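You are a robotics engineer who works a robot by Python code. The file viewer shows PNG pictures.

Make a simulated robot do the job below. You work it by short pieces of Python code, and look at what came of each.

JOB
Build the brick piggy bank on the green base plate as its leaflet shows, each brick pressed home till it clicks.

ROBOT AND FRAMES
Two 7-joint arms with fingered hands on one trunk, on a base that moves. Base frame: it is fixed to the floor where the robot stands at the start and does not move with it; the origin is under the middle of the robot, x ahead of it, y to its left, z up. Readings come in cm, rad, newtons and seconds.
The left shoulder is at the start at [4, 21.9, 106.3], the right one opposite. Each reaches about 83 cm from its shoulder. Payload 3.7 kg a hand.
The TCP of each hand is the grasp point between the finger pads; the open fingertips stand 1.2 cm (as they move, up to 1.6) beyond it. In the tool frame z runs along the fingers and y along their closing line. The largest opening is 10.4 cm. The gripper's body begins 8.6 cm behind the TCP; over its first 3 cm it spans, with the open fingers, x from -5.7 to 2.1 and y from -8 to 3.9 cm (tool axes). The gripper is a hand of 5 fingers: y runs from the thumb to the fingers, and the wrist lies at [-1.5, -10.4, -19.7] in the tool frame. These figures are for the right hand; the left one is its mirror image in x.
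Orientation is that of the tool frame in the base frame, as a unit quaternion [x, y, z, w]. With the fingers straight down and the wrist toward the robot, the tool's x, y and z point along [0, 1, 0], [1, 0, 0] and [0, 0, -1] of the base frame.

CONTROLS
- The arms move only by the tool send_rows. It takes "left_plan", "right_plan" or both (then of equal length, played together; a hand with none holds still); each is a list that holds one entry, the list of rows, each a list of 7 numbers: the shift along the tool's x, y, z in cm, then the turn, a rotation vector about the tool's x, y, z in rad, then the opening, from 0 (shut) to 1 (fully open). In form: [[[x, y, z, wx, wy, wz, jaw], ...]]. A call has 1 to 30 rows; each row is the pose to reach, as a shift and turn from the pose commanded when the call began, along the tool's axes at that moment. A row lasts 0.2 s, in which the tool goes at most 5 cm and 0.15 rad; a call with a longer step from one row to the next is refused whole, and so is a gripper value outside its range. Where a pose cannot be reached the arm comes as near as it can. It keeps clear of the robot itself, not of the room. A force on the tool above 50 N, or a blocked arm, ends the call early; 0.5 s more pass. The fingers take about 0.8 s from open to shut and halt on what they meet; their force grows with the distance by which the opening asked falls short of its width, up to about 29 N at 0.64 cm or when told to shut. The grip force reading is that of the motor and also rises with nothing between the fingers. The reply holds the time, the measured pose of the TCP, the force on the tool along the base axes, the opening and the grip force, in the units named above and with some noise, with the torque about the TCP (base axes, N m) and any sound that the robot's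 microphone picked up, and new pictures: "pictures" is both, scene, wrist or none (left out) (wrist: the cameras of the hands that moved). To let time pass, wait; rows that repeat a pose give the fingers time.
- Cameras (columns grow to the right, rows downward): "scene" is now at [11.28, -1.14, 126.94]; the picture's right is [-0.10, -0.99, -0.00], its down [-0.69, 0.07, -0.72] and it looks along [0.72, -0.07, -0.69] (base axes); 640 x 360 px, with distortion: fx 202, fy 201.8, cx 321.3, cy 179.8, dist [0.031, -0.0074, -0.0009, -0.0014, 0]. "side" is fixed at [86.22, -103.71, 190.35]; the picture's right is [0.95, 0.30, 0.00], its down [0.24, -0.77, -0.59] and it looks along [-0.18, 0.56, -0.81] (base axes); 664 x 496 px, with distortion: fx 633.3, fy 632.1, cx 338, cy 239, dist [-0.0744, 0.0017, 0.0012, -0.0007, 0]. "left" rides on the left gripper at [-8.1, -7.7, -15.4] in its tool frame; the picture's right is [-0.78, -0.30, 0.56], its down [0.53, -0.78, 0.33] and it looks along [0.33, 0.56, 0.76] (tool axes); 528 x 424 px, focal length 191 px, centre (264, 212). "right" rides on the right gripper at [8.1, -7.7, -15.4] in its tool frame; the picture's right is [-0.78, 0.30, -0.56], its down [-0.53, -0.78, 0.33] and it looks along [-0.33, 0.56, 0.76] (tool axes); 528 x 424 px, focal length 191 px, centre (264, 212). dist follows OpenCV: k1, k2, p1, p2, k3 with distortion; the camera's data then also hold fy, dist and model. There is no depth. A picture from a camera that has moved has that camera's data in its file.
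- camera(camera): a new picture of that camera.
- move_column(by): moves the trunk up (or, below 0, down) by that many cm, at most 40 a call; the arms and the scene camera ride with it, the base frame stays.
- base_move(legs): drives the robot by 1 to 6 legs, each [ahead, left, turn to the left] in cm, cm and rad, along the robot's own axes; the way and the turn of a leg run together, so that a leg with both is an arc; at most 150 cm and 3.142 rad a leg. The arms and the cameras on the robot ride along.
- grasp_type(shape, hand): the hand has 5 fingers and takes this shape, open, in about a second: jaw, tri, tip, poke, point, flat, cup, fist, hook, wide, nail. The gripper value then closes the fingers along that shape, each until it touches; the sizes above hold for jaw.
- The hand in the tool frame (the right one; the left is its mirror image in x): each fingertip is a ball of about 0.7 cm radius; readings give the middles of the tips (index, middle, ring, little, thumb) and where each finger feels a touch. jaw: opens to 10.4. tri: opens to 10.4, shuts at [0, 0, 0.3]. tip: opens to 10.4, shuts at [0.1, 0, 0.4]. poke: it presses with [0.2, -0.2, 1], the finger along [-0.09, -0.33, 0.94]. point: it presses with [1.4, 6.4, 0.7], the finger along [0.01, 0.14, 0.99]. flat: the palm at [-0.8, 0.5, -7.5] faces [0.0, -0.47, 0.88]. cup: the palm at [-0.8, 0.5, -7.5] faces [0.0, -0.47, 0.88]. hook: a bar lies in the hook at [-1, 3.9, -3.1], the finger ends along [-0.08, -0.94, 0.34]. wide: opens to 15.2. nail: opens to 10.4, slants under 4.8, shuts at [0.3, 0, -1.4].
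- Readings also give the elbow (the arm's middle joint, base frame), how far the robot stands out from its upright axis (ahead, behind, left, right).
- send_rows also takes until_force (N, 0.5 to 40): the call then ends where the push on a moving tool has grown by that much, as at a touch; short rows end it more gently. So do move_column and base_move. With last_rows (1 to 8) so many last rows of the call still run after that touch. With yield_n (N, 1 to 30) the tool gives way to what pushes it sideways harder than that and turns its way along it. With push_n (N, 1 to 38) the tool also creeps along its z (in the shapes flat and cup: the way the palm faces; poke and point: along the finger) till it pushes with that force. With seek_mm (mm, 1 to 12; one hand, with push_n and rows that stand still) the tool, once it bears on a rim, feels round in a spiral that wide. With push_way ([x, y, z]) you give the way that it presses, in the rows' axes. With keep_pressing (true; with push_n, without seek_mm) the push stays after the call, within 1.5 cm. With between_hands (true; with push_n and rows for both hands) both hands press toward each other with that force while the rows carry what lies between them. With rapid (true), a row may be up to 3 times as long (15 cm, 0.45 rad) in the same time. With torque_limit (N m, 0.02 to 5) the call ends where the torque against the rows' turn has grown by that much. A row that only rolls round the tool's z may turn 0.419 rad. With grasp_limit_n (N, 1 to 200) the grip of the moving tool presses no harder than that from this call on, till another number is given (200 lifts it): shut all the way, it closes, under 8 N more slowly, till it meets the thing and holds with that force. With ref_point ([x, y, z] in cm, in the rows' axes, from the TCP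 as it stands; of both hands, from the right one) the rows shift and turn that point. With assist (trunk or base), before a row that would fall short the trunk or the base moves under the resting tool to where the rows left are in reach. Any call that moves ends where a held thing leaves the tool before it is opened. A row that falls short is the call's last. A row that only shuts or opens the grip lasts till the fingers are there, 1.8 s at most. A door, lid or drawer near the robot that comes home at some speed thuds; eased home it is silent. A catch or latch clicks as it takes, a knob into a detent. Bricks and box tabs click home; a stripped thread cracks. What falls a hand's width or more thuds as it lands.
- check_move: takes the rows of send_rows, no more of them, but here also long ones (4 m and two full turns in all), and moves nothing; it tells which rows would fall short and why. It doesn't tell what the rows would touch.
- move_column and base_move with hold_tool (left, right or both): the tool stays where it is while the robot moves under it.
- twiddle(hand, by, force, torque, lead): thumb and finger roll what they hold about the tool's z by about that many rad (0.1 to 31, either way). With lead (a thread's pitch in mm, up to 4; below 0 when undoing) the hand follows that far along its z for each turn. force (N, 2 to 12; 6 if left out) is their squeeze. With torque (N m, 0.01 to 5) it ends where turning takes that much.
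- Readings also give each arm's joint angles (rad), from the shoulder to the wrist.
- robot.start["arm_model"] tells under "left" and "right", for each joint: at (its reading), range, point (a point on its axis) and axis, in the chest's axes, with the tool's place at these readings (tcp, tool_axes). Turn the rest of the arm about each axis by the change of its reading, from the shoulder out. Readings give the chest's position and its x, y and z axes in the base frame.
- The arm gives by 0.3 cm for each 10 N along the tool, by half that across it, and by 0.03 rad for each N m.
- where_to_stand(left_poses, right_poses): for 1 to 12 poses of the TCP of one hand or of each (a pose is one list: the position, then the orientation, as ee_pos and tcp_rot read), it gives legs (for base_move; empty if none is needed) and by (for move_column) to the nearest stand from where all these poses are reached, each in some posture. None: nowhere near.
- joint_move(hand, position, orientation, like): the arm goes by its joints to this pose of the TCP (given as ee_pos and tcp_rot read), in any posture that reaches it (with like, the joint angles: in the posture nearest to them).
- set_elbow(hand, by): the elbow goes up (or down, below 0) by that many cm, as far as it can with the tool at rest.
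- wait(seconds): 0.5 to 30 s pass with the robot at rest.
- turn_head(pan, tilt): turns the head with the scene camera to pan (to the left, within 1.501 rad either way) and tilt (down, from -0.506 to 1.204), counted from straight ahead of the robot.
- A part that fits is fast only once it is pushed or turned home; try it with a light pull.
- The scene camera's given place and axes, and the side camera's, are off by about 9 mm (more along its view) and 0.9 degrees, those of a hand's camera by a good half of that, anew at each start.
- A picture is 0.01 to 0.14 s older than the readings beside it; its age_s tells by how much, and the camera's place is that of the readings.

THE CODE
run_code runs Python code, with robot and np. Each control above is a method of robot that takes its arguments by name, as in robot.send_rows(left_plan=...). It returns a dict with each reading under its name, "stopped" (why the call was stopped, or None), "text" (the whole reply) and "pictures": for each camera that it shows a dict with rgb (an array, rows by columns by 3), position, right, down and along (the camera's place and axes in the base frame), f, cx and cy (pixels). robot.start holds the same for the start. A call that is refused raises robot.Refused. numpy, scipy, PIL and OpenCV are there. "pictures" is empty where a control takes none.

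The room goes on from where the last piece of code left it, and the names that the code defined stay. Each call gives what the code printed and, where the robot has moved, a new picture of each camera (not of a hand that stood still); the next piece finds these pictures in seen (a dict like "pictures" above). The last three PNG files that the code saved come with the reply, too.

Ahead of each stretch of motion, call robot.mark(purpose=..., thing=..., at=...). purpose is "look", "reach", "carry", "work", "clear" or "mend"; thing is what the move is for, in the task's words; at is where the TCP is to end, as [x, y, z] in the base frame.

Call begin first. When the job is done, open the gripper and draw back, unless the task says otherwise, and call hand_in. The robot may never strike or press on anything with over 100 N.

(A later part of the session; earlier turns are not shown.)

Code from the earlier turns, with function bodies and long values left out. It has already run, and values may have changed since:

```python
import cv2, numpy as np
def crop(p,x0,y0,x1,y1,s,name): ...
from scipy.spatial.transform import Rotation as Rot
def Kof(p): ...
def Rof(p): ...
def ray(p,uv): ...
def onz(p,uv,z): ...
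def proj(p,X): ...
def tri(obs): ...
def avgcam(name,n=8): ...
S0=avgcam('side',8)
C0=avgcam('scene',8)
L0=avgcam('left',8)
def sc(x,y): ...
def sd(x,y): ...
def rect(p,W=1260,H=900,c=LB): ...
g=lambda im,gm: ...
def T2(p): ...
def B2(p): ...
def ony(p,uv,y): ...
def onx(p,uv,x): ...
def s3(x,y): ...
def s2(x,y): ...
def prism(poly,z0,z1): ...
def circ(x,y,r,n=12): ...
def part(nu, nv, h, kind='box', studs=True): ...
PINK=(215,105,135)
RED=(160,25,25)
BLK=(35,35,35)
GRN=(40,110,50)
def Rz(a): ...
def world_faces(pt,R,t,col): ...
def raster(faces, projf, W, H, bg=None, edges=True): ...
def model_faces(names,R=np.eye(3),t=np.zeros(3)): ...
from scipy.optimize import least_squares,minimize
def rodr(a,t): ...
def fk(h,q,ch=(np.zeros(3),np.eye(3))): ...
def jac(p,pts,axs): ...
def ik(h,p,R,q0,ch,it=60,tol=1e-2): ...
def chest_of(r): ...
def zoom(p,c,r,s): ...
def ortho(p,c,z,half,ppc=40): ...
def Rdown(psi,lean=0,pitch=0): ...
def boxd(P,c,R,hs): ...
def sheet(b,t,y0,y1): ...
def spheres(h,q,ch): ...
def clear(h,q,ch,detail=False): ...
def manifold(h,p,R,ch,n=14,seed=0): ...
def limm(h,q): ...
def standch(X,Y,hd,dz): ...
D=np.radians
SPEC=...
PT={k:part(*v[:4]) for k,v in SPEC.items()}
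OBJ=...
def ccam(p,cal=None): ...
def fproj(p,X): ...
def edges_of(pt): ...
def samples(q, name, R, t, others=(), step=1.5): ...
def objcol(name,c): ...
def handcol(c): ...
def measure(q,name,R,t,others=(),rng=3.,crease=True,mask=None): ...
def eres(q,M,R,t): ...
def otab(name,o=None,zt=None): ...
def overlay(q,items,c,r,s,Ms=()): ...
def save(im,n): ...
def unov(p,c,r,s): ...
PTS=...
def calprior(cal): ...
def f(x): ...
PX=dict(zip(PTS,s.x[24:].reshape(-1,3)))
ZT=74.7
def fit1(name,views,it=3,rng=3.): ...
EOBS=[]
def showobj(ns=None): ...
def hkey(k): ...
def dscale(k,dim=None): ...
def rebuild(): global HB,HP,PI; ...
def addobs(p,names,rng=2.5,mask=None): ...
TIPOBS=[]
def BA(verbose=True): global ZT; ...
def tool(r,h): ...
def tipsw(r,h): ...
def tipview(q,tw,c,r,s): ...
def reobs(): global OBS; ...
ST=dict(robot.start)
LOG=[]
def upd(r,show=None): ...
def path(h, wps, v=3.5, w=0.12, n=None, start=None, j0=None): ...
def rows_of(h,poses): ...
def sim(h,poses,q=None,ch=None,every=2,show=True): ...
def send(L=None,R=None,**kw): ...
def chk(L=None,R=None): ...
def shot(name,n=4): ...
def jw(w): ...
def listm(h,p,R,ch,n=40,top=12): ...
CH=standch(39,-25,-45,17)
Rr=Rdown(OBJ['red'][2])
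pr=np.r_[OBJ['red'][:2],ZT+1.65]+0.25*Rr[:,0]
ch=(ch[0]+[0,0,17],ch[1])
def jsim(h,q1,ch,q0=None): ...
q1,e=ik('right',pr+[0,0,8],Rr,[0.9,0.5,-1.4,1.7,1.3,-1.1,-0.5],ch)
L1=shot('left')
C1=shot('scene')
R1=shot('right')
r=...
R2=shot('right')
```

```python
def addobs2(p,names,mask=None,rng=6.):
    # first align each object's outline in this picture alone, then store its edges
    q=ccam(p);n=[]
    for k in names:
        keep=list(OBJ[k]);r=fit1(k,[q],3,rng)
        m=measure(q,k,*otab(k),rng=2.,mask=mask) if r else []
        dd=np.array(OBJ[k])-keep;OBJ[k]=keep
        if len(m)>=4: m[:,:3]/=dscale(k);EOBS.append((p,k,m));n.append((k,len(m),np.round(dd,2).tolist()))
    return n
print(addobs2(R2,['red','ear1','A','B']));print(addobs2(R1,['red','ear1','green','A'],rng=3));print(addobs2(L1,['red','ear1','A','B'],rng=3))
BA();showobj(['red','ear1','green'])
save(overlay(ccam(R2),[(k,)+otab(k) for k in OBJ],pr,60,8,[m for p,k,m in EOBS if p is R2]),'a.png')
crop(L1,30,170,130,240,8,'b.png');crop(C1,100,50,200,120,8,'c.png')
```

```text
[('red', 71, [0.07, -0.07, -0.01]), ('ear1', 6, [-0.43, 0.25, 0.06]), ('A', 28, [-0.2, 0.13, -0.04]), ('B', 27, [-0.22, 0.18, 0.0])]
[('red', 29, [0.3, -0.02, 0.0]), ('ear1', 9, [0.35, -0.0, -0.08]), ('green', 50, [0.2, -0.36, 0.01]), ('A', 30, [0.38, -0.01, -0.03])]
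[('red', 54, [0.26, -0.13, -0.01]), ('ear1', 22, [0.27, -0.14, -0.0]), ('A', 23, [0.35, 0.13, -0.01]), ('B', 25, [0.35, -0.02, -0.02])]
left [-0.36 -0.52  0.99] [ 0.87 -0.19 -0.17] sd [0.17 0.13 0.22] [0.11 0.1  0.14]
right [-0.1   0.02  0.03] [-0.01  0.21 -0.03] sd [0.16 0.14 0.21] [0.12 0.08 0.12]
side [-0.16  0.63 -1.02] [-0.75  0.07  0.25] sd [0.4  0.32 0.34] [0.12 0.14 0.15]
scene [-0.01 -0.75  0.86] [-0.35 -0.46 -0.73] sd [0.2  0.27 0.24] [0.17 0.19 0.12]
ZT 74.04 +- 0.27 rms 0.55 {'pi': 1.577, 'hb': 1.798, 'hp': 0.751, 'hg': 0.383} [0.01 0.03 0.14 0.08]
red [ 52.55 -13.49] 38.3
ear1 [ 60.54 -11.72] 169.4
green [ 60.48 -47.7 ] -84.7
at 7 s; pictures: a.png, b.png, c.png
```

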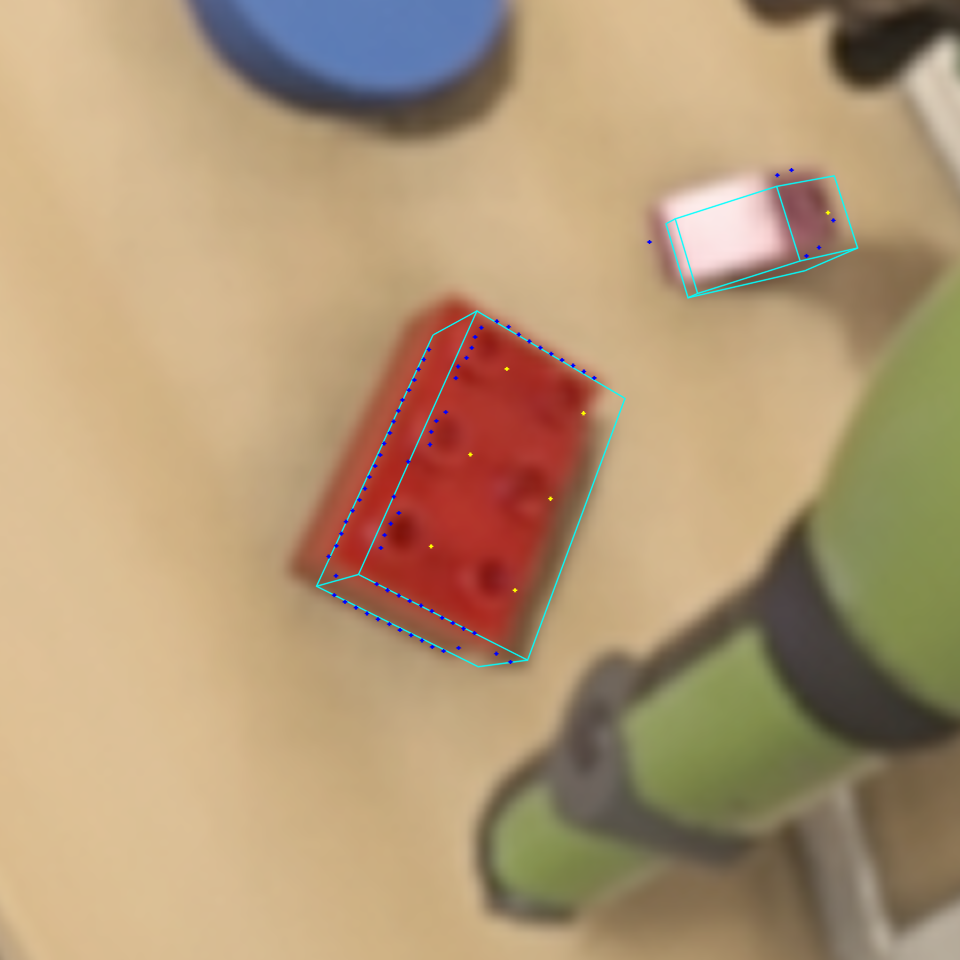

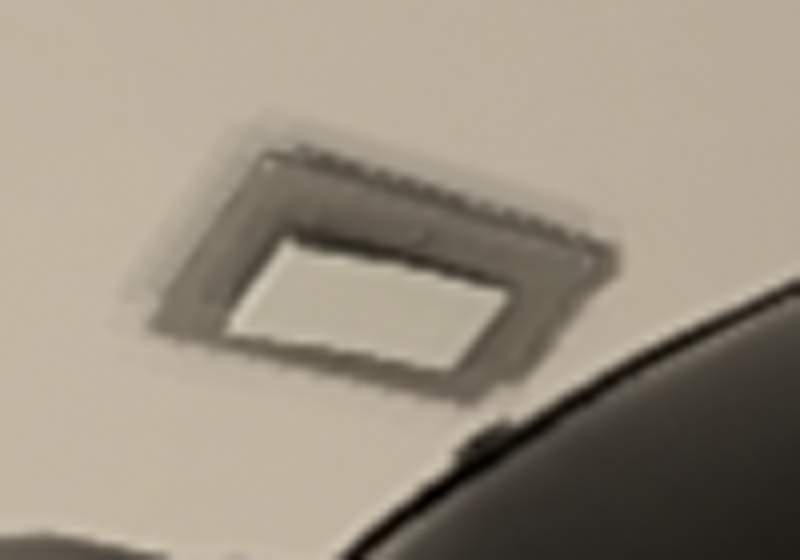

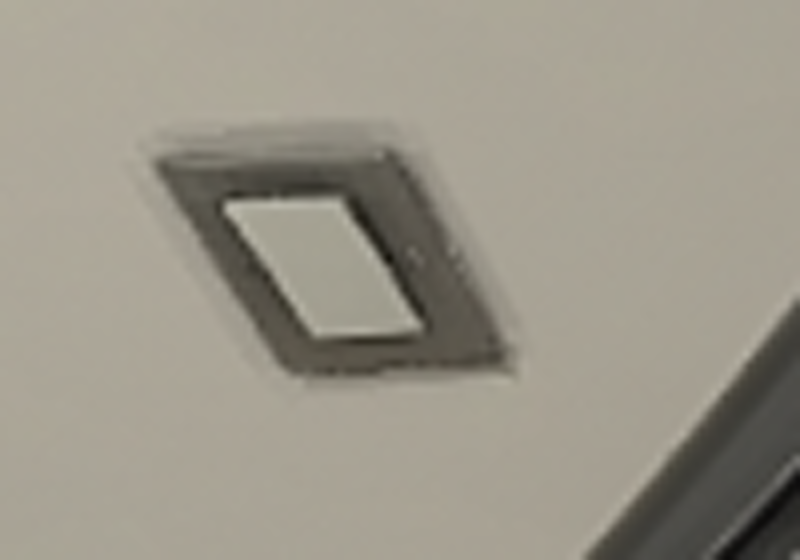

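```python
def classify(q,name):
    im=q['rgb'].astype(float);s=np.maximum(im.sum(2),1);r,g_,b=[im[...,i]/s for i in range(3)];k=SPEC[name][4]
    if k==PINK: m=((r>0.37)&(b>g_*0.86)&(r-g_>0.09))|((s>600)&(b>g_*0.93)&(r>g_*1.03))
    elif k==RED: m=r>0.5
    elif k==GRN: m=(g_>0.37)&(g_>r*1.12)&(b>r*0.7)
    else: m=s<200
    hand=((s<330)&(abs(r-g_)<0.06)&(abs(g_-b)<0.08))|((g_>r*0.98)&(r>b*1.3)&(r>0.3)&(g_<r*1.3))
    return np.where(m,1.,np.where(hand&(k!=BLK),0.,-1.)).astype(np.float32)
def sil_score(q,cl,name,R,t):
    u,d=fproj(q,np.vstack(PT[name]['body'])@R.T+t)
    if d.min()<1: return -1e9
    lo=np.floor(u.min(0)).astype(int)-1;hi=np.ceil(u.max(0)).astype(int)+2
    m=np.zeros(((hi-lo)[1]*4,(hi-lo)[0]*4),np.uint8);hull=cv2.convexHull(np.round(((u-lo)*4+1.5)*16).astype(np.int32));cv2.fillConvexPoly(m,hull,255,shift=4)
    m=cv2.resize(m,tuple(int(x) for x in hi-lo),interpolation=cv2.INTER_AREA)/255.
    H,W=cl.shape;a=np.maximum(lo,0);b=np.minimum(hi,[W,H])
    if (b-a).min()<=0: return 0
    return float((m[a[1]-lo[1]:b[1]-lo[1],a[0]-lo[0]:b[0]-lo[0]]*cl[a[1]:b[1],a[0]:b[0]]).sum())
def coarse(q,name,span=0.5):
    cl=classify(q,name);o=np.array(OBJ[name]);rd=SPEC[name][3]=='round'
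    f=lambda d:-sil_score(q,cl,name,*otab(name,o+d*[1,1,0 if rd else .1]))+0.5*d@d
    s=minimize(f,np.zeros(3),method='Nelder-Mead',options=dict(initial_simplex=np.vstack([-np.ones(3)*span/3,np.eye(3)*span]),xatol=.01,fatol=.2))
    OBJ[name]=list(o+s.x*[1,1,0 if rd else .1])
def addobs2(p,names,mask=None,rng=2.):
    q=ccam(p);n=[]
    for k in names:
        keep=list(OBJ[k]);coarse(q,k);r=fit1(k,[q],2,rng)
        m=measure(q,k,*otab(k),rng=1.5,mask=mask) if r else []
        dd=np.array(OBJ[k])-keep;OBJ[k]=keep
        if len(m)>=4: m[:,:3]/=dscale(k);EOBS.append((p,k,m));n.append((k,len(m),np.round(dd,2).tolist()))
    return n
EOBS[:]=[e for e in EOBS if not any(e[0] is p for p in (R2,R1,L1))]
print(addobs2(R2,['red','ear1','A','B']));print(addobs2(R1,['red','ear1','green','A']));print(addobs2(L1,['red','ear1','A','B']))
def cz(x0,y0,s): return lambda x,y:np.array([x0+(x+.5)/s-.5,y0+(y+.5)/s-.5])
a=cz(30,170,8);b=cz(100,50,8);c=cz(0,0,4)
new={'sw1':[(L1,a(222,333)),(C1,b(222,202)),(C0,c(349,36))],'sw2':[(L1,a(286,238)),(C1,b(344,197)),(C0,c(424,35))],'sw3':[(L1,a(514,292)),(C1,b(426,329)),(C0,c(482,131))],'sw4':[(L1,a(456,373)),(C1,b(316,337)),(C0,c(414,131))]}
for k,v in new.items(): PTS[k]=v;PX[k]=tri(v)[0]
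BA();showobj(['red','ear1','green']);print([T2(PX[k]) for k in new]);reobs()
save(overlay(ccam(R2),[(k,)+otab(k) for k in OBJ],pr,60,8,[m for p,k,m in EOBS if p is R2]),'a.png')
save(overlay(ccam(L1),[(k,)+otab(k) for k in OBJ],(70,0,74),110,5,[m for p,k,m in EOBS if p is L1]),'b.png')
```

```text
[('red', 103, [-0.31, 0.39, -0.0]), ('ear1', 7, [-0.36, 0.29, 0.02]), ('A', 26, [-0.06, 0.24, -0.03]), ('B', 26, [-0.04, 0.13, 0.02])]
[('red', 29, [0.14, 0.04, 0.0]), ('ear1', 11, [0.11, 0.24, 0.21]), ('green', 47, [0.02, -0.34, 0.0]), ('A', 27, [0.09, -0.16, -0.03])]
[('red', 53, [0.04, 0.02, -0.01]), ('ear1', 21, [0.03, -0.01, 0.0]), ('A', 22, [0.01, 0.11, 0.0]), ('B', 24, [-0.01, -0.02, -0.02])]
left [-0.2  -0.19  0.69] [ 0.84 -0.13 -0.1 ] sd [0.17 0.12 0.21] [0.11 0.09 0.13]
right [ 0.22  0.41 -0.11] [-0.17  0.54  0.12] sd [0.15 0.13 0.21] [0.12 0.07 0.12]
side [-0.31  0.71 -0.91] [-0.84  0.16  0.25] sd [0.39 0.32 0.34] [0.12 0.14 0.15]
scene [-0.07 -0.74  0.68] [-0.23 -0.57 -0.72] sd [0.14 0.26 0.2 ] [0.16 0.14 0.11]
ZT 74.16 +- 0.27 rms 0.52 {'pi': 1.571, 'hb': 1.805, 'hp': 0.768, 'hg': 0.381} [0.01 0.02 0.14 0.08]
red [ 52.19 -13.5 ] 38.7
ear1 [ 60.11 -11.74] 169.1
green [ 60.14 -47.72] -84.6
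[array([ 99.53,  44.63, 121.77]), array([100.03,  40.34, 121.73]), array([100.44,  40.34, 116.04]), array([100.06,  44.54, 116.09])]
edge 42.81866164438627 back 100.16482695896549 leaf 65.48652392382996 80.50257576095197 [ 80.17 -11.17 100.93] [ 80.83 -53.39 100.67] fs [ 94.01 -57.2  100.73]
at 7 s; pictures: a.png, b.png
```

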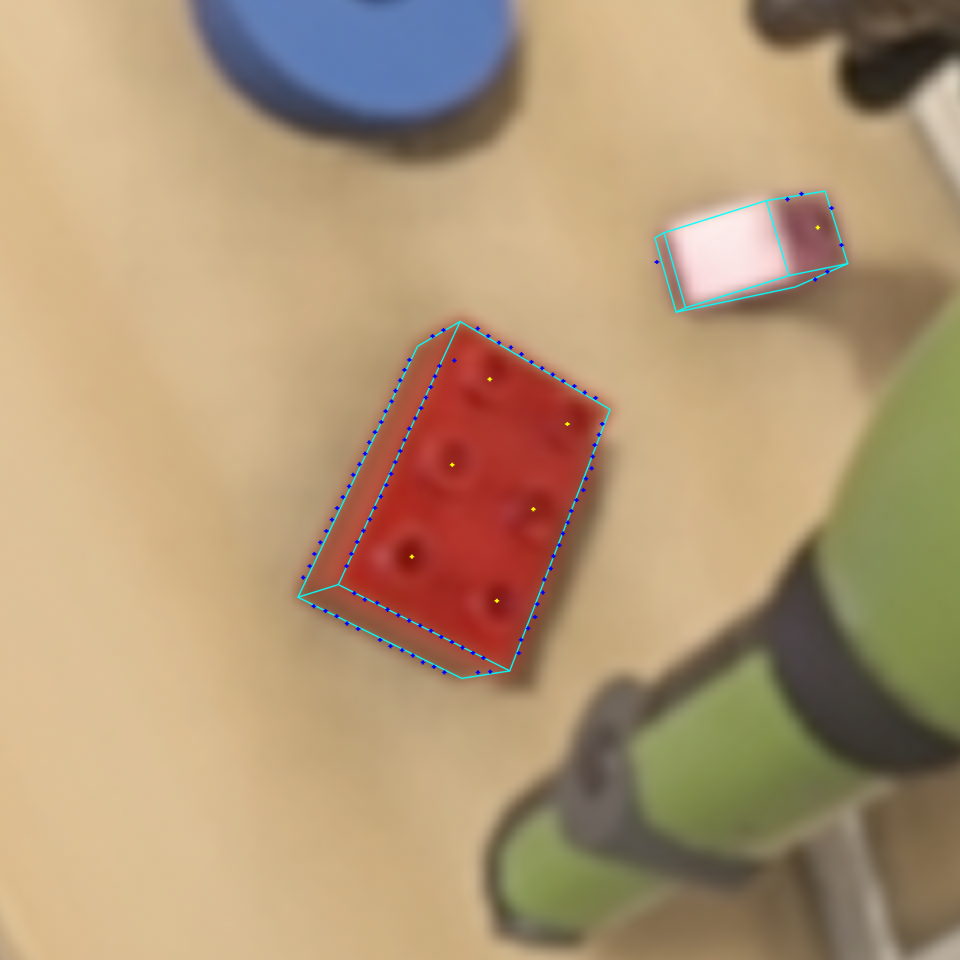

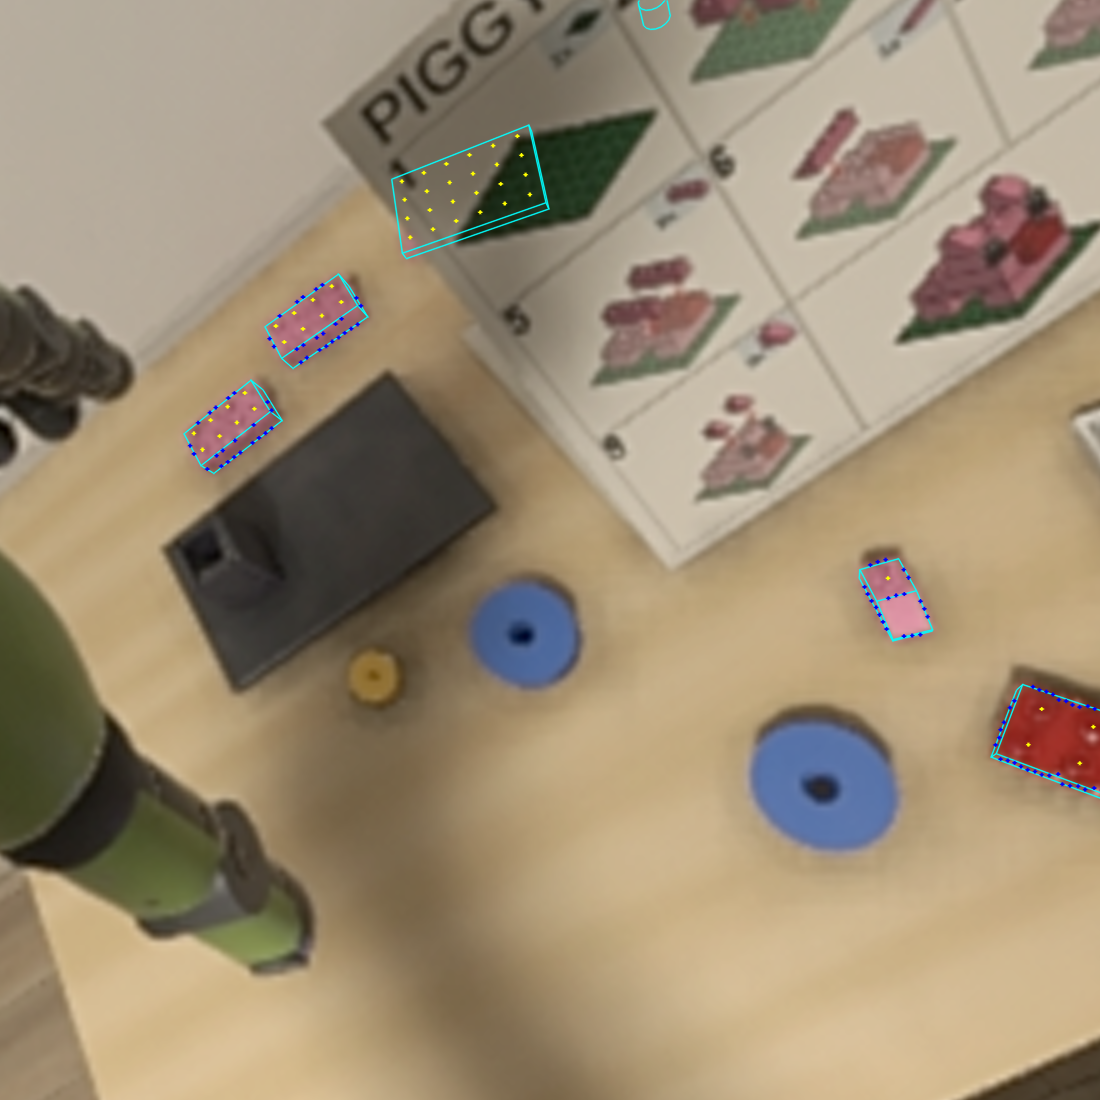

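```python
tw=tipsw(ST,'right')[[0,1,4]];q=ccam(R2)
save(np.hstack([tipview(q,tw,tw[2],22,10),tipview(q,tw,tw[0],22,10),tipview(ccam(shot('side')),tw,tw.mean(0),37,6)[:440,:440]]),'a.png')
LB=dict(BL=PX['lBL'],BR=PX['lBR'],TL=PX['lTL'],TR=PX['lTR'])
def rect(p,W=1260,H=900):
    c=LB;u,v=np.meshgrid(np.linspace(0,1,W),np.linspace(0,1,H))
    X=(c['TL'][None,None]*((1-u)*(1-v))[...,None]+c['TR'][None,None]*(u*(1-v))[...,None]+c['BL'][None,None]*((1-u)*v)[...,None]+c['BR'][None,None]*(u*v)[...,None])
    uv=fproj(p,X.reshape(-1,3))[0].reshape(H,W,2).astype(np.float32)
    return cv2.remap(p['rgb'],uv[...,0],uv[...,1],cv2.INTER_CUBIC)
save(g(rect(ccam(L1),1500,1080),0.8),'b.png')
```

```text
at 7 s; pictures: a.png, b.png
```

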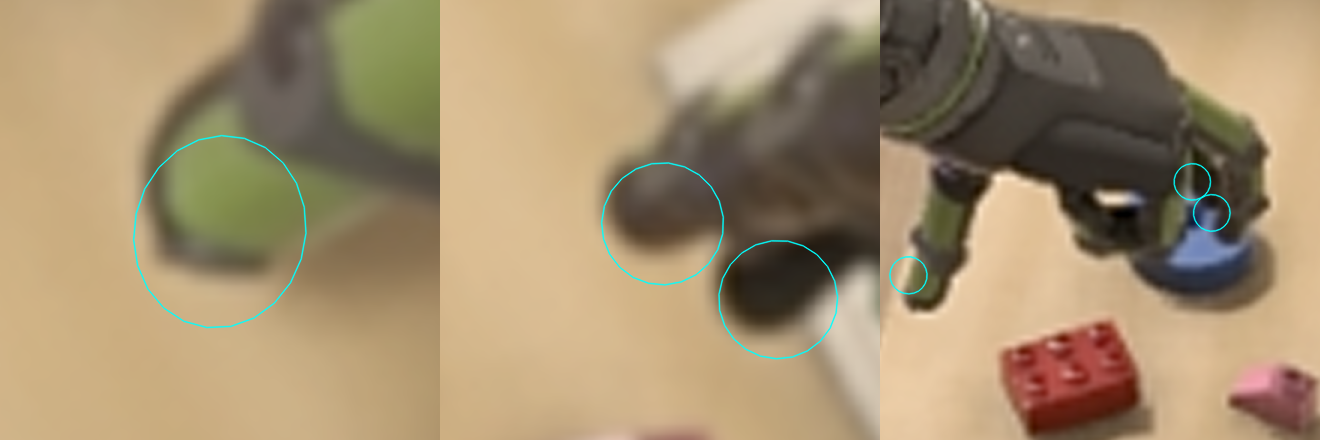

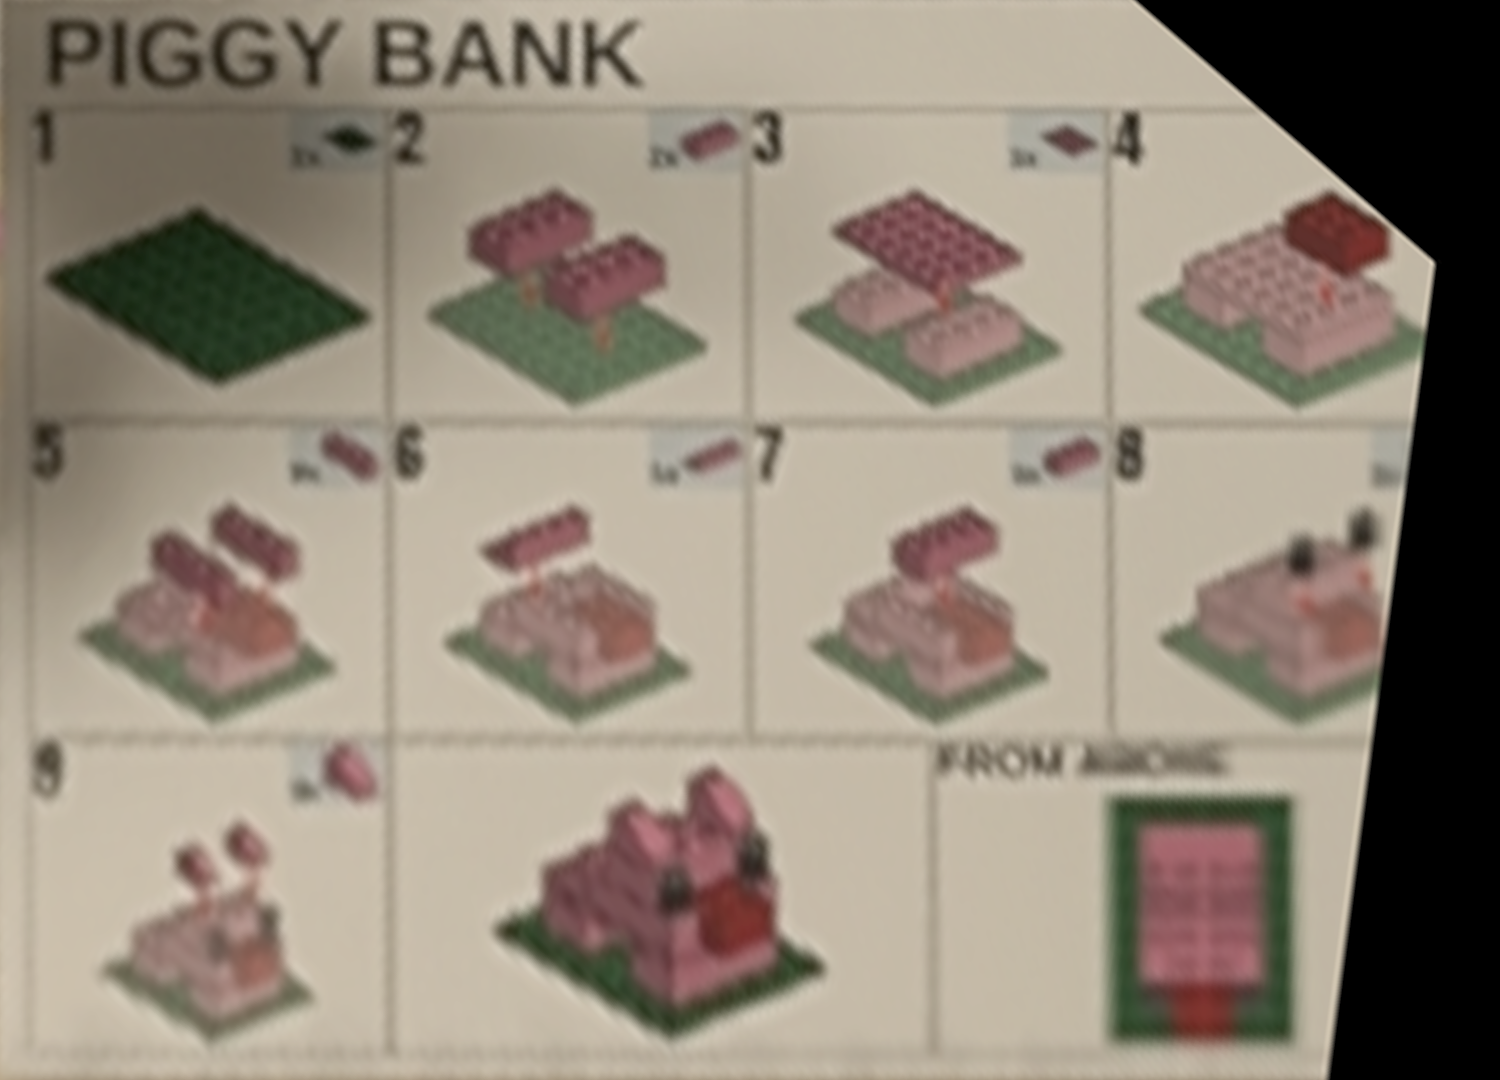

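```python
def unz(q,c,r,s):
    u,_=fproj(q,np.array([c],float));x0=int(round(u[0,0]))-r;y0=int(round(u[0,1]))-r
    return lambda x,y:np.array([(x-(s-1)/2)/s+x0,(y-(s-1)/2)/s+y0])
S2=shot('side');q=ccam(R2)
TIPOBS+=[(R2,tw[2],unz(q,tw[2],22,10)(218,200),1.2),(R2,tw[0],unz(q,tw[0],22,10)(650-440,200),1.),(R2,tw[1],unz(q,tw[0],22,10)(768-440,282),1.),(S2,tw[2],unz(ccam(S2),tw.mean(0),37,6)(926-880,290),.7)]
tl=tipsw(robot.start,'left');tr=tipsw(robot.start,'right')
save(np.vstack([np.hstack([tipview(ccam(L0),tl,tl[4],22,10),tipview(ccam(L1),tipsw(ST,'left'),tipsw(ST,'left')[1],22,10),tipview(ccam(S0),tl,tl[0],22,10)]),
 np.hstack([tipview(ccam(S0),tl,tl[4],22,10),tipview(ccam(C0),tr,tr[4],22,10),tipview(ccam(C0),tl,tl[4],22,10)])]),'a.png')
U=[unz(ccam(L0),tl[4],22,10),unz(ccam(L1),tipsw(ST,'left')[1],22,10),unz(ccam(S0),tl[0],22,10),unz(ccam(S0),tl[4],22,10),unz(ccam(C0),tr[4],22,10),unz(ccam(C0),tl[4],22,10)]
```

```text
at 7 s; pictures: a.png
```

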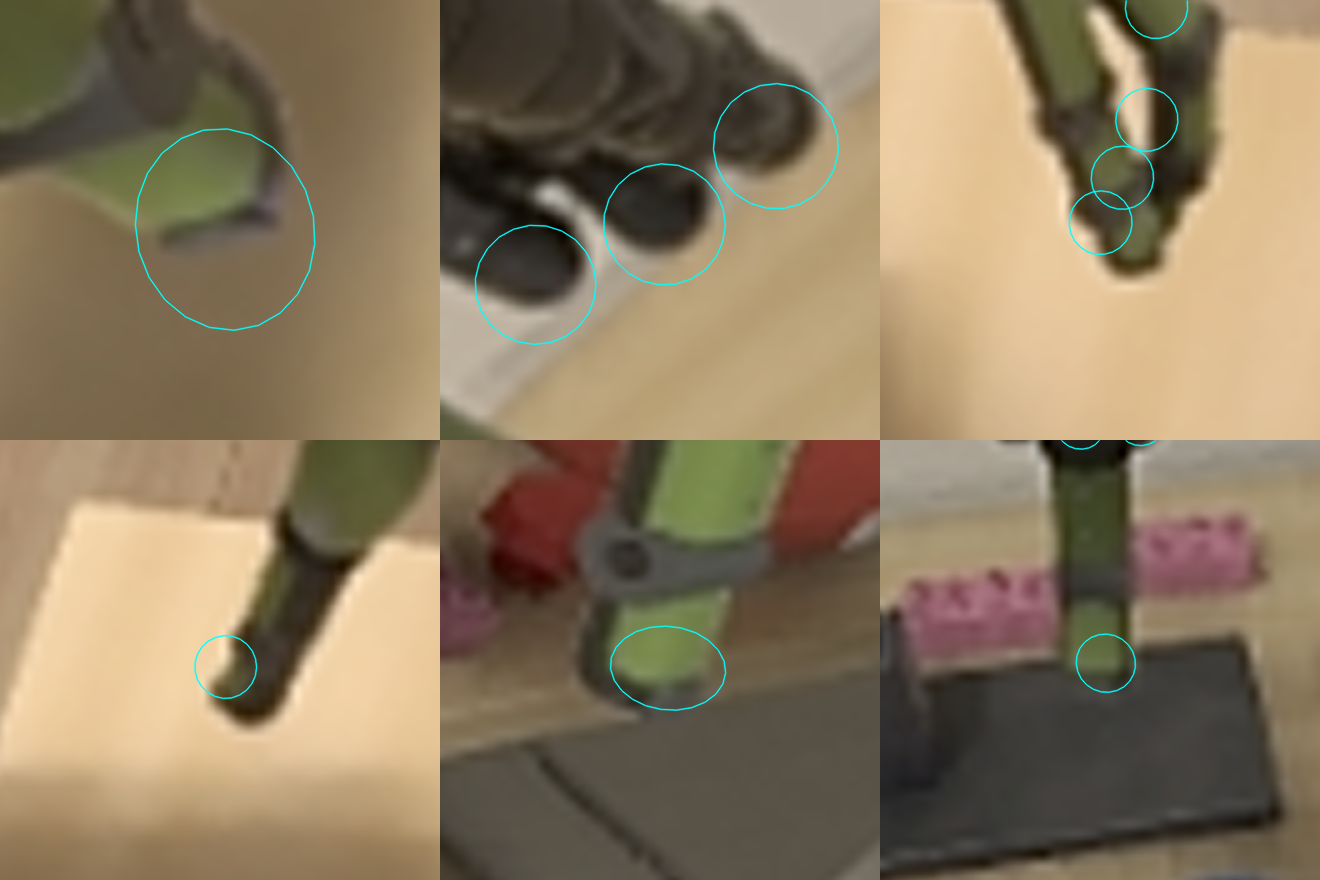

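```python
tl1=tipsw(ST,'left')
TIPOBS+=[(L0,tl[4],U[0](205,170),1.2),(L1,tl1[0],U[1](765-440,120),.8),(L1,tl1[1],U[1](658-440,202),.8),(L1,tl1[2],U[1](533-440,255),.8),(S0,tl[0],U[2](1133-880,245),.6),(S0,tl[4],U[3](250,250),.6),(C0,tr[4],U[4](648-440,220),.8),(C0,tl[4],U[5](1095-880,215),.6)]
BA();showobj(['red','ear1','green']);print([T2(PX[k]) for k in new]);reobs()
for p,X,uv,sg in TIPOBS: print(p['name'],fproj(ccam(p),X[None])[0][0]-uv)
def resrep():
    for p,k,m in EOBS:
        m=m.copy();m[:,:3]*=dscale(k);q=ccam(p);e=eres(q,m,*otab(k));A=np.c_[m[:,5:7],np.ones(len(m))]*m[:,7:8];ok=abs(e)<1.2
        print(p['name'],np.round(p['position']),k,len(m),'shift,grow',np.linalg.lstsq(A[ok],e[ok],rcond=None)[0],round(float(np.median(abs(e))),2))
resrep()
```

```text
left [-0.11  0.01  0.22] [ 0.92 -0.16 -0.02] sd [0.05 0.05 0.07] [0.08 0.07 0.08]
right [ 0.15  0.46 -0.59] [-0.09  0.41  0.15] sd [0.05 0.06 0.08] [0.09 0.04 0.06]
side [-0.53  0.32 -0.35] [-0.88  0.28  0.31] sd [0.3  0.28 0.21] [0.11 0.12 0.09]
scene [ 0.13 -0.47  0.48] [-0.44 -0.57 -0.63] sd [0.12 0.14 0.09] [0.12 0.1  0.07]
ZT 74.75 +- 0.09 rms 0.54 {'pi': 1.56, 'hb': 1.79, 'hp': 0.775, 'hg': 0.41} [0.01 0.02 0.14 0.07]
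red [ 51.7  -13.59] 38.6
ear1 [ 59.58 -11.83] 168.2
green [ 59.64 -47.56] -84.5
[array([ 98.76,  44.37, 121.97]), array([ 99.28,  40.1 , 121.93]), array([ 99.65,  40.06, 116.28]), array([ 99.26,  44.24, 116.33])]
edge 42.436560926779165 back 99.33364595575598 leaf 64.9033671271983 79.8276994153463 [ 79.45 -11.18 101.26] [ 80.21 -53.17 101.11] fs [ 93.29 -56.95 101.19]
right [ 1.27 -0.86]
right [1.24 1.96]
right [0.72 1.18]
side [-0.78 -0.57]
left [-0.32 -0.29]
left [0.29 0.78]
left [0.1  0.25]
left [-0.01  0.86]
side [-0.55 -0.58]
side [ 0.04 -0.75]
scene [-0.4   0.15]
scene [0.42 0.5 ]
side [  86. -104.  190.] green 102 shift,grow [ 0.16  0.2  -0.01] 0.24
side [  86. -104.  190.] A 24 shift,grow [-0.01  0.46 -0.13] 0.18
side [  86. -104.  190.] B 34 shift,grow [-0.12  0.07 -0.11] 0.15
side [  86. -104.  190.] C 70 shift,grow [-0.03  0.02 -0.27] 0.32
side [  86. -104.  190.] belly 70 shift,grow [ 0.17 -0.23  0.12] 0.18
side [  86. -104.  190.] red 37 shift,grow [ 0.05  0.03 -0.13] 0.18
side [  86. -104.  190.] a14 38 shift,grow [0.39 0.09 0.03] 0.18
side [  86. -104.  190.] b14 20 shift,grow [-0.07  0.01 -0.01] 0.12
side [  86. -104.  190.] slope 76 shift,grow [-0.33  0.42 -0.14] 0.15
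side [  86. -104.  190.] ear1 11 shift,grow [ 0.87  0.47 -0.02] 0.68
side [  86. -104.  190.] ear2 16 shift,grow [-0.07 -0.06  0.04] 0.11
side [  86. -104.  190.] black1 21 shift,grow [-0.05 -0.03  0.02] 0.13
side [  86. -104.  190.] black2 23 shift,grow [ 0.03 -0.12 -0.02] 0.09
left [ 51.  -4. 113.] red 117 shift,grow [-0.36 -0.6  -0.02] 0.42
left [ 51.  -4. 113.] ear1 36 shift,grow [-0.21  0.01  0.22] 0.23
left [ 51.  -4. 113.] B 29 shift,grow [-0.15 -0.28 -0.07] 0.31
right [ 29. -26. 116.] red 45 shift,grow [ 0.25 -0.07  0.11] 0.34
right [ 29. -26. 116.] ear1 16 shift,grow [0.4  0.61 0.2 ] 0.58
right [ 29. -26. 116.] green 51 shift,grow [-0.29 -0.7   0.53] 0.22
right [ 29. -26. 116.] ear2 8 shift,grow [ 0.02 -0.4   0.16] 0.2
right [ 29. -26. 116.] A 38 shift,grow [-0.14 -0.43 -0.01] 0.22
scene [ 11.  -1. 127.] red 16 shift,grow [ 0.11  0.08 -0.03] 0.07
scene [ 11.  -1. 127.] green 38 shift,grow [-0.22  0.2  -0.07] 0.2
scene [ 11.  -1. 127.] C 19 shift,grow [ 0.    0.02 -0.19] 0.2
scene [ 11.  -1. 127.] a14 10 shift,grow [ 0.07  0.05 -0.02] 0.42
scene [ 11.  -1. 127.] slope 13 shift,grow [0.04 0.46 0.29] 0.62
scene [ 11.  -1. 127.] black1 11 shift,grow [ 0.05 -0.19  0.06] 0.13
right [ 41. -12.  99.] red 103 shift,grow [-0.2   0.08 -0.08] 0.13
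right [ 41. -12.  99.] ear1 7 shift,grow [ 0.19 -0.26 -0.11] 0.08
right [ 41. -12.  99.] A 26 shift,grow [-0.25 -0.69  0.15] 0.24
right [ 41. -12.  99.] B 26 shift,grow [-0.47 -0.69 -0.05] 0.24
right [ 29. -26. 133.] red 29 shift,grow [-0.13  0.02  0.19] 0.31
right [ 29. -26. 133.] ear1 11 shift,grow [0.32 0.41 0.21] 0.3
right [ 29. -26. 133.] green 47 shift,grow [-0.19 -0.64  0.55] 0.25
right [ 29. -26. 133.] A 27 shift,grow [-0.37 -0.03  0.1 ] 0.26
left [ 51.  -4. 130.] red 53 shift,grow [-0.04  0.16  0.15] 0.2
left [ 51.  -4. 130.] ear1 21 shift,grow [ 0.03  0.25 -0.01] 0.17
left [ 51.  -4. 130.] A 22 shift,grow [ 0.28 -0.13  0.07] 0.12
left [ 51.  -4. 130.] B 24 shift,grow [ 0.14  0.06 -0.15] 0.16
at 7 s; pictures: none, as the robot has not moved
```

```python
Rr=Rdown(OBJ['red'][2]);pr=np.r_[OBJ['red'][:2],74.65+1.6]
send(R=path('right',[(pr,Rr,jw(6.6))],v=2.2),until_force=6)
print(ST['right_fingertips'])
R3=shot('right');S3=shot('side');print(addobs2(R3,['red']))
tw=tipsw(ST,'right')[[0,1,4]]
save(np.hstack([overlay(ccam(R3),[(k,)+otab(k) for k in ['red','ear1']],pr,60,6,[EOBS[-1][2]]),tipview(ccam(R3),tw,pr,60,6)]),'a.png')
save(np.hstack([overlay(ccam(S3),[(k,)+otab(k) for k in ['red','ear1']],pr,30,12),tipview(ccam(S3),tw,pr,30,12)]),'b.png')
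```

```text
right p [ 51.76 -13.26  76.21] psi 38.4 z [ 0.  0. -1.] w 6.85 g 0.1 F [-0.4, -0.4, 0.6] T [-0.01, -0.01, 0.0] 
   q [0.724, 0.628, -1.166, 1.442, 0.859, -0.702, 0.113] elb [22.04, -38.91, 103.69]
stopped: None | clock: 10.9 | right joints allow a turn about the tool's z of: [2.618, -1.396]
[[0.88, 4.05, 0.43], [-0.82, 4.09, 0.43], [-2.43, -0.63, -5.46], [-3.69, -0.79, -6.18], [0.09, -4.08, 0.35]]
[('red', 125, [0.11, -0.17, 0.0])]
at 11 s; pictures: scene, right, side, a.png, b.png
```

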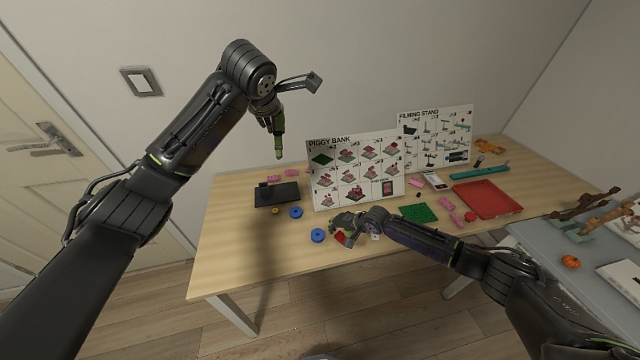

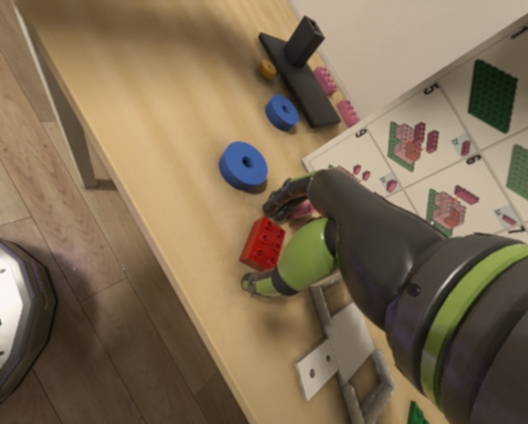

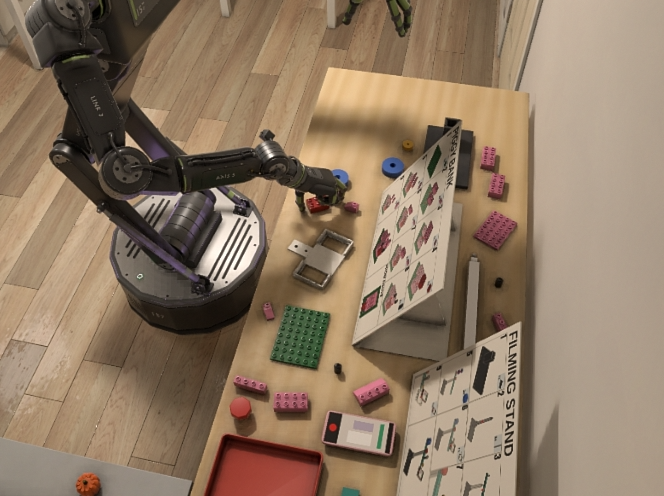

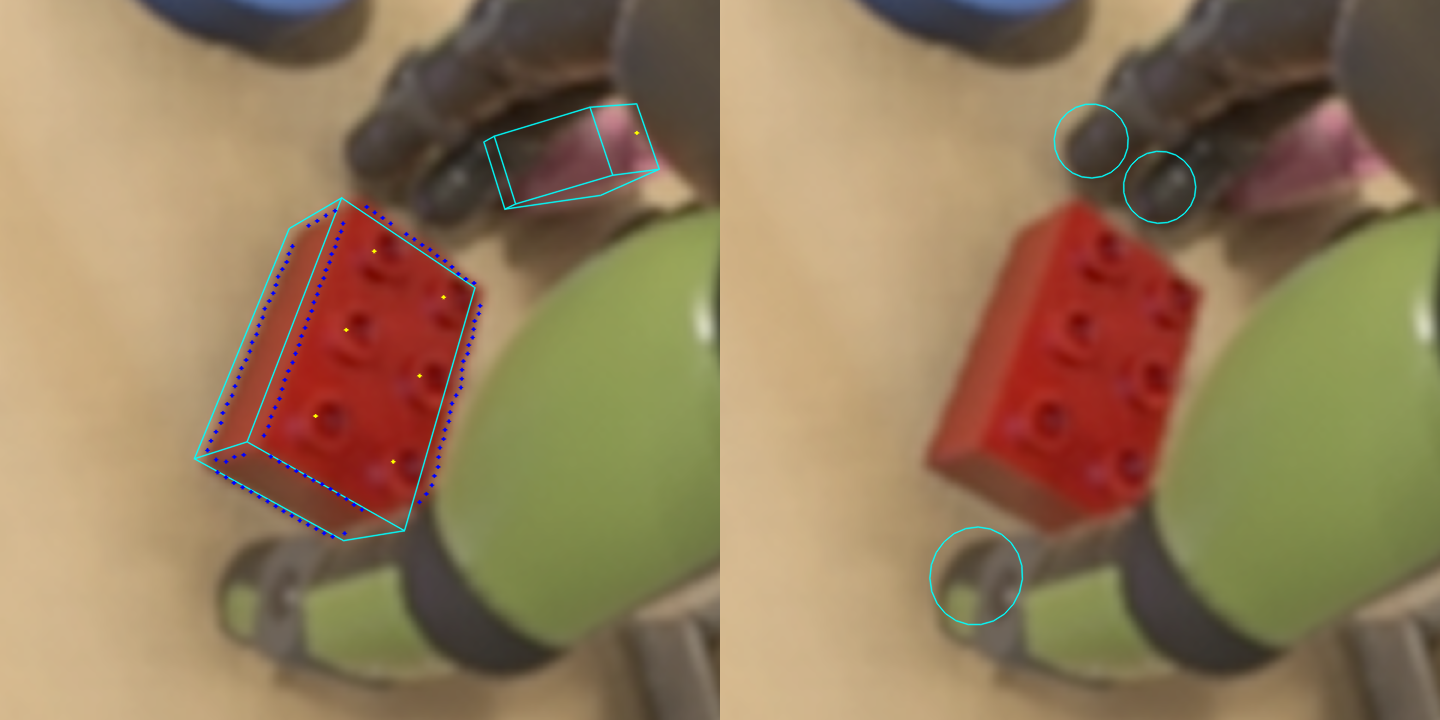

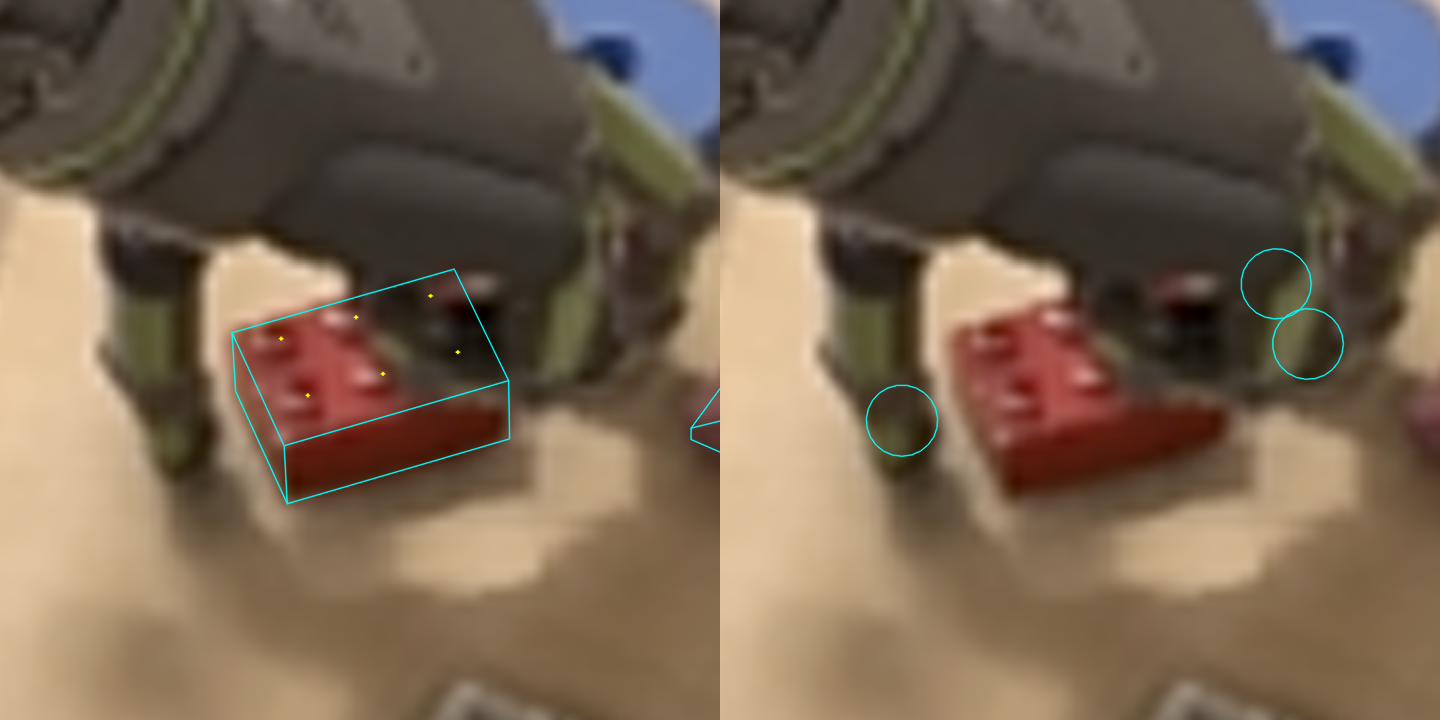

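```python
for r in [robot.start]+LOG:
    print(r['clock'],r['left_ee_pos'],r['left_tcp_rot'],fk('left',r['left_joint angles'],chest_of(r))[0],'|',r['right_ee_pos'],r['right_tcp_rot'],fk('right',r['right_joint angles'],chest_of(r))[0],r['chest position'],r['robot x, y, heading'])
for p in (R1,R2,R3,L1):
    t,R=p['tool'];print(R.T@(p['position']-t),np.degrees(Rot.from_matrix(Rof(p)@R).as_rotvec()),p['age_s'])
print(seen['right']['position'],R3['position'])
```

```text
0.0 [58.82, 4.23, 97.88] [0.707, 0.707, 0.0, -0.001] [58.76  4.43 97.93] | [36.84, -34.39, 100.91] [0.707, 0.707, 0.0, 0.0] [ 36.82 -34.17 101.23] [0.15, -0.04, 106.24] [-0.25, 0.19, -0.0]
2.7 [58.86, 4.19, 114.67] [0.707, 0.707, 0.0, -0.001] [ 58.7    4.3  114.94] | [36.84, -34.42, 118.03] [0.707, 0.707, 0.001, -0.001] [ 36.75 -34.4  118.13] [0.21, -0.26, 123.2] [-0.25, 0.19, -0.0]
3.6 [58.92, 4.05, 114.84] [0.707, 0.707, 0.0, -0.001] [ 58.69   4.23 114.92] | [36.89, -34.52, 118.13] [0.708, 0.706, 0.001, -0.001] [ 36.72 -34.34 118.14] [0.2, -0.25, 123.2] [-0.25, 0.19, -0.0]
7.5 [58.94, 4.08, 114.86] [0.707, 0.707, 0.0, -0.001] [ 58.83   4.37 114.98] | [51.91, -13.49, 83.61] [0.435, 0.9, 0.001, -0.001] [ 51.93 -13.23  83.77] [0.49, -0.04, 123.25] [-0.25, 0.19, -0.0]
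10.9 [58.94, 4.08, 114.85] [0.707, 0.707, 0.0, -0.001] [ 58.83   4.38 114.98] | [51.76, -13.26, 76.21] [0.435, 0.9, 0.001, 0.0] [ 51.75 -13.25  76.39] [0.49, -0.03, 123.25] [-0.25, 0.19, -0.0]
[  8.06  -7.6  -15.23] [  38.51  -38.53 -143.57] 0.025
[  8.33  -7.64 -15.3 ] [  38.61  -38.57 -143.72] 0.031
[  8.03  -7.87 -15.4 ] [  38.45  -38.37 -143.69] 0.021
[ -7.97  -7.78 -15.5 ] [ 38.61  38.57 143.61] 0.041
[ 40.59 -11.88  91.6 ] [ 40.59 -11.88  91.6 ]
at 11 s; pictures: none, as the robot has not moved
```

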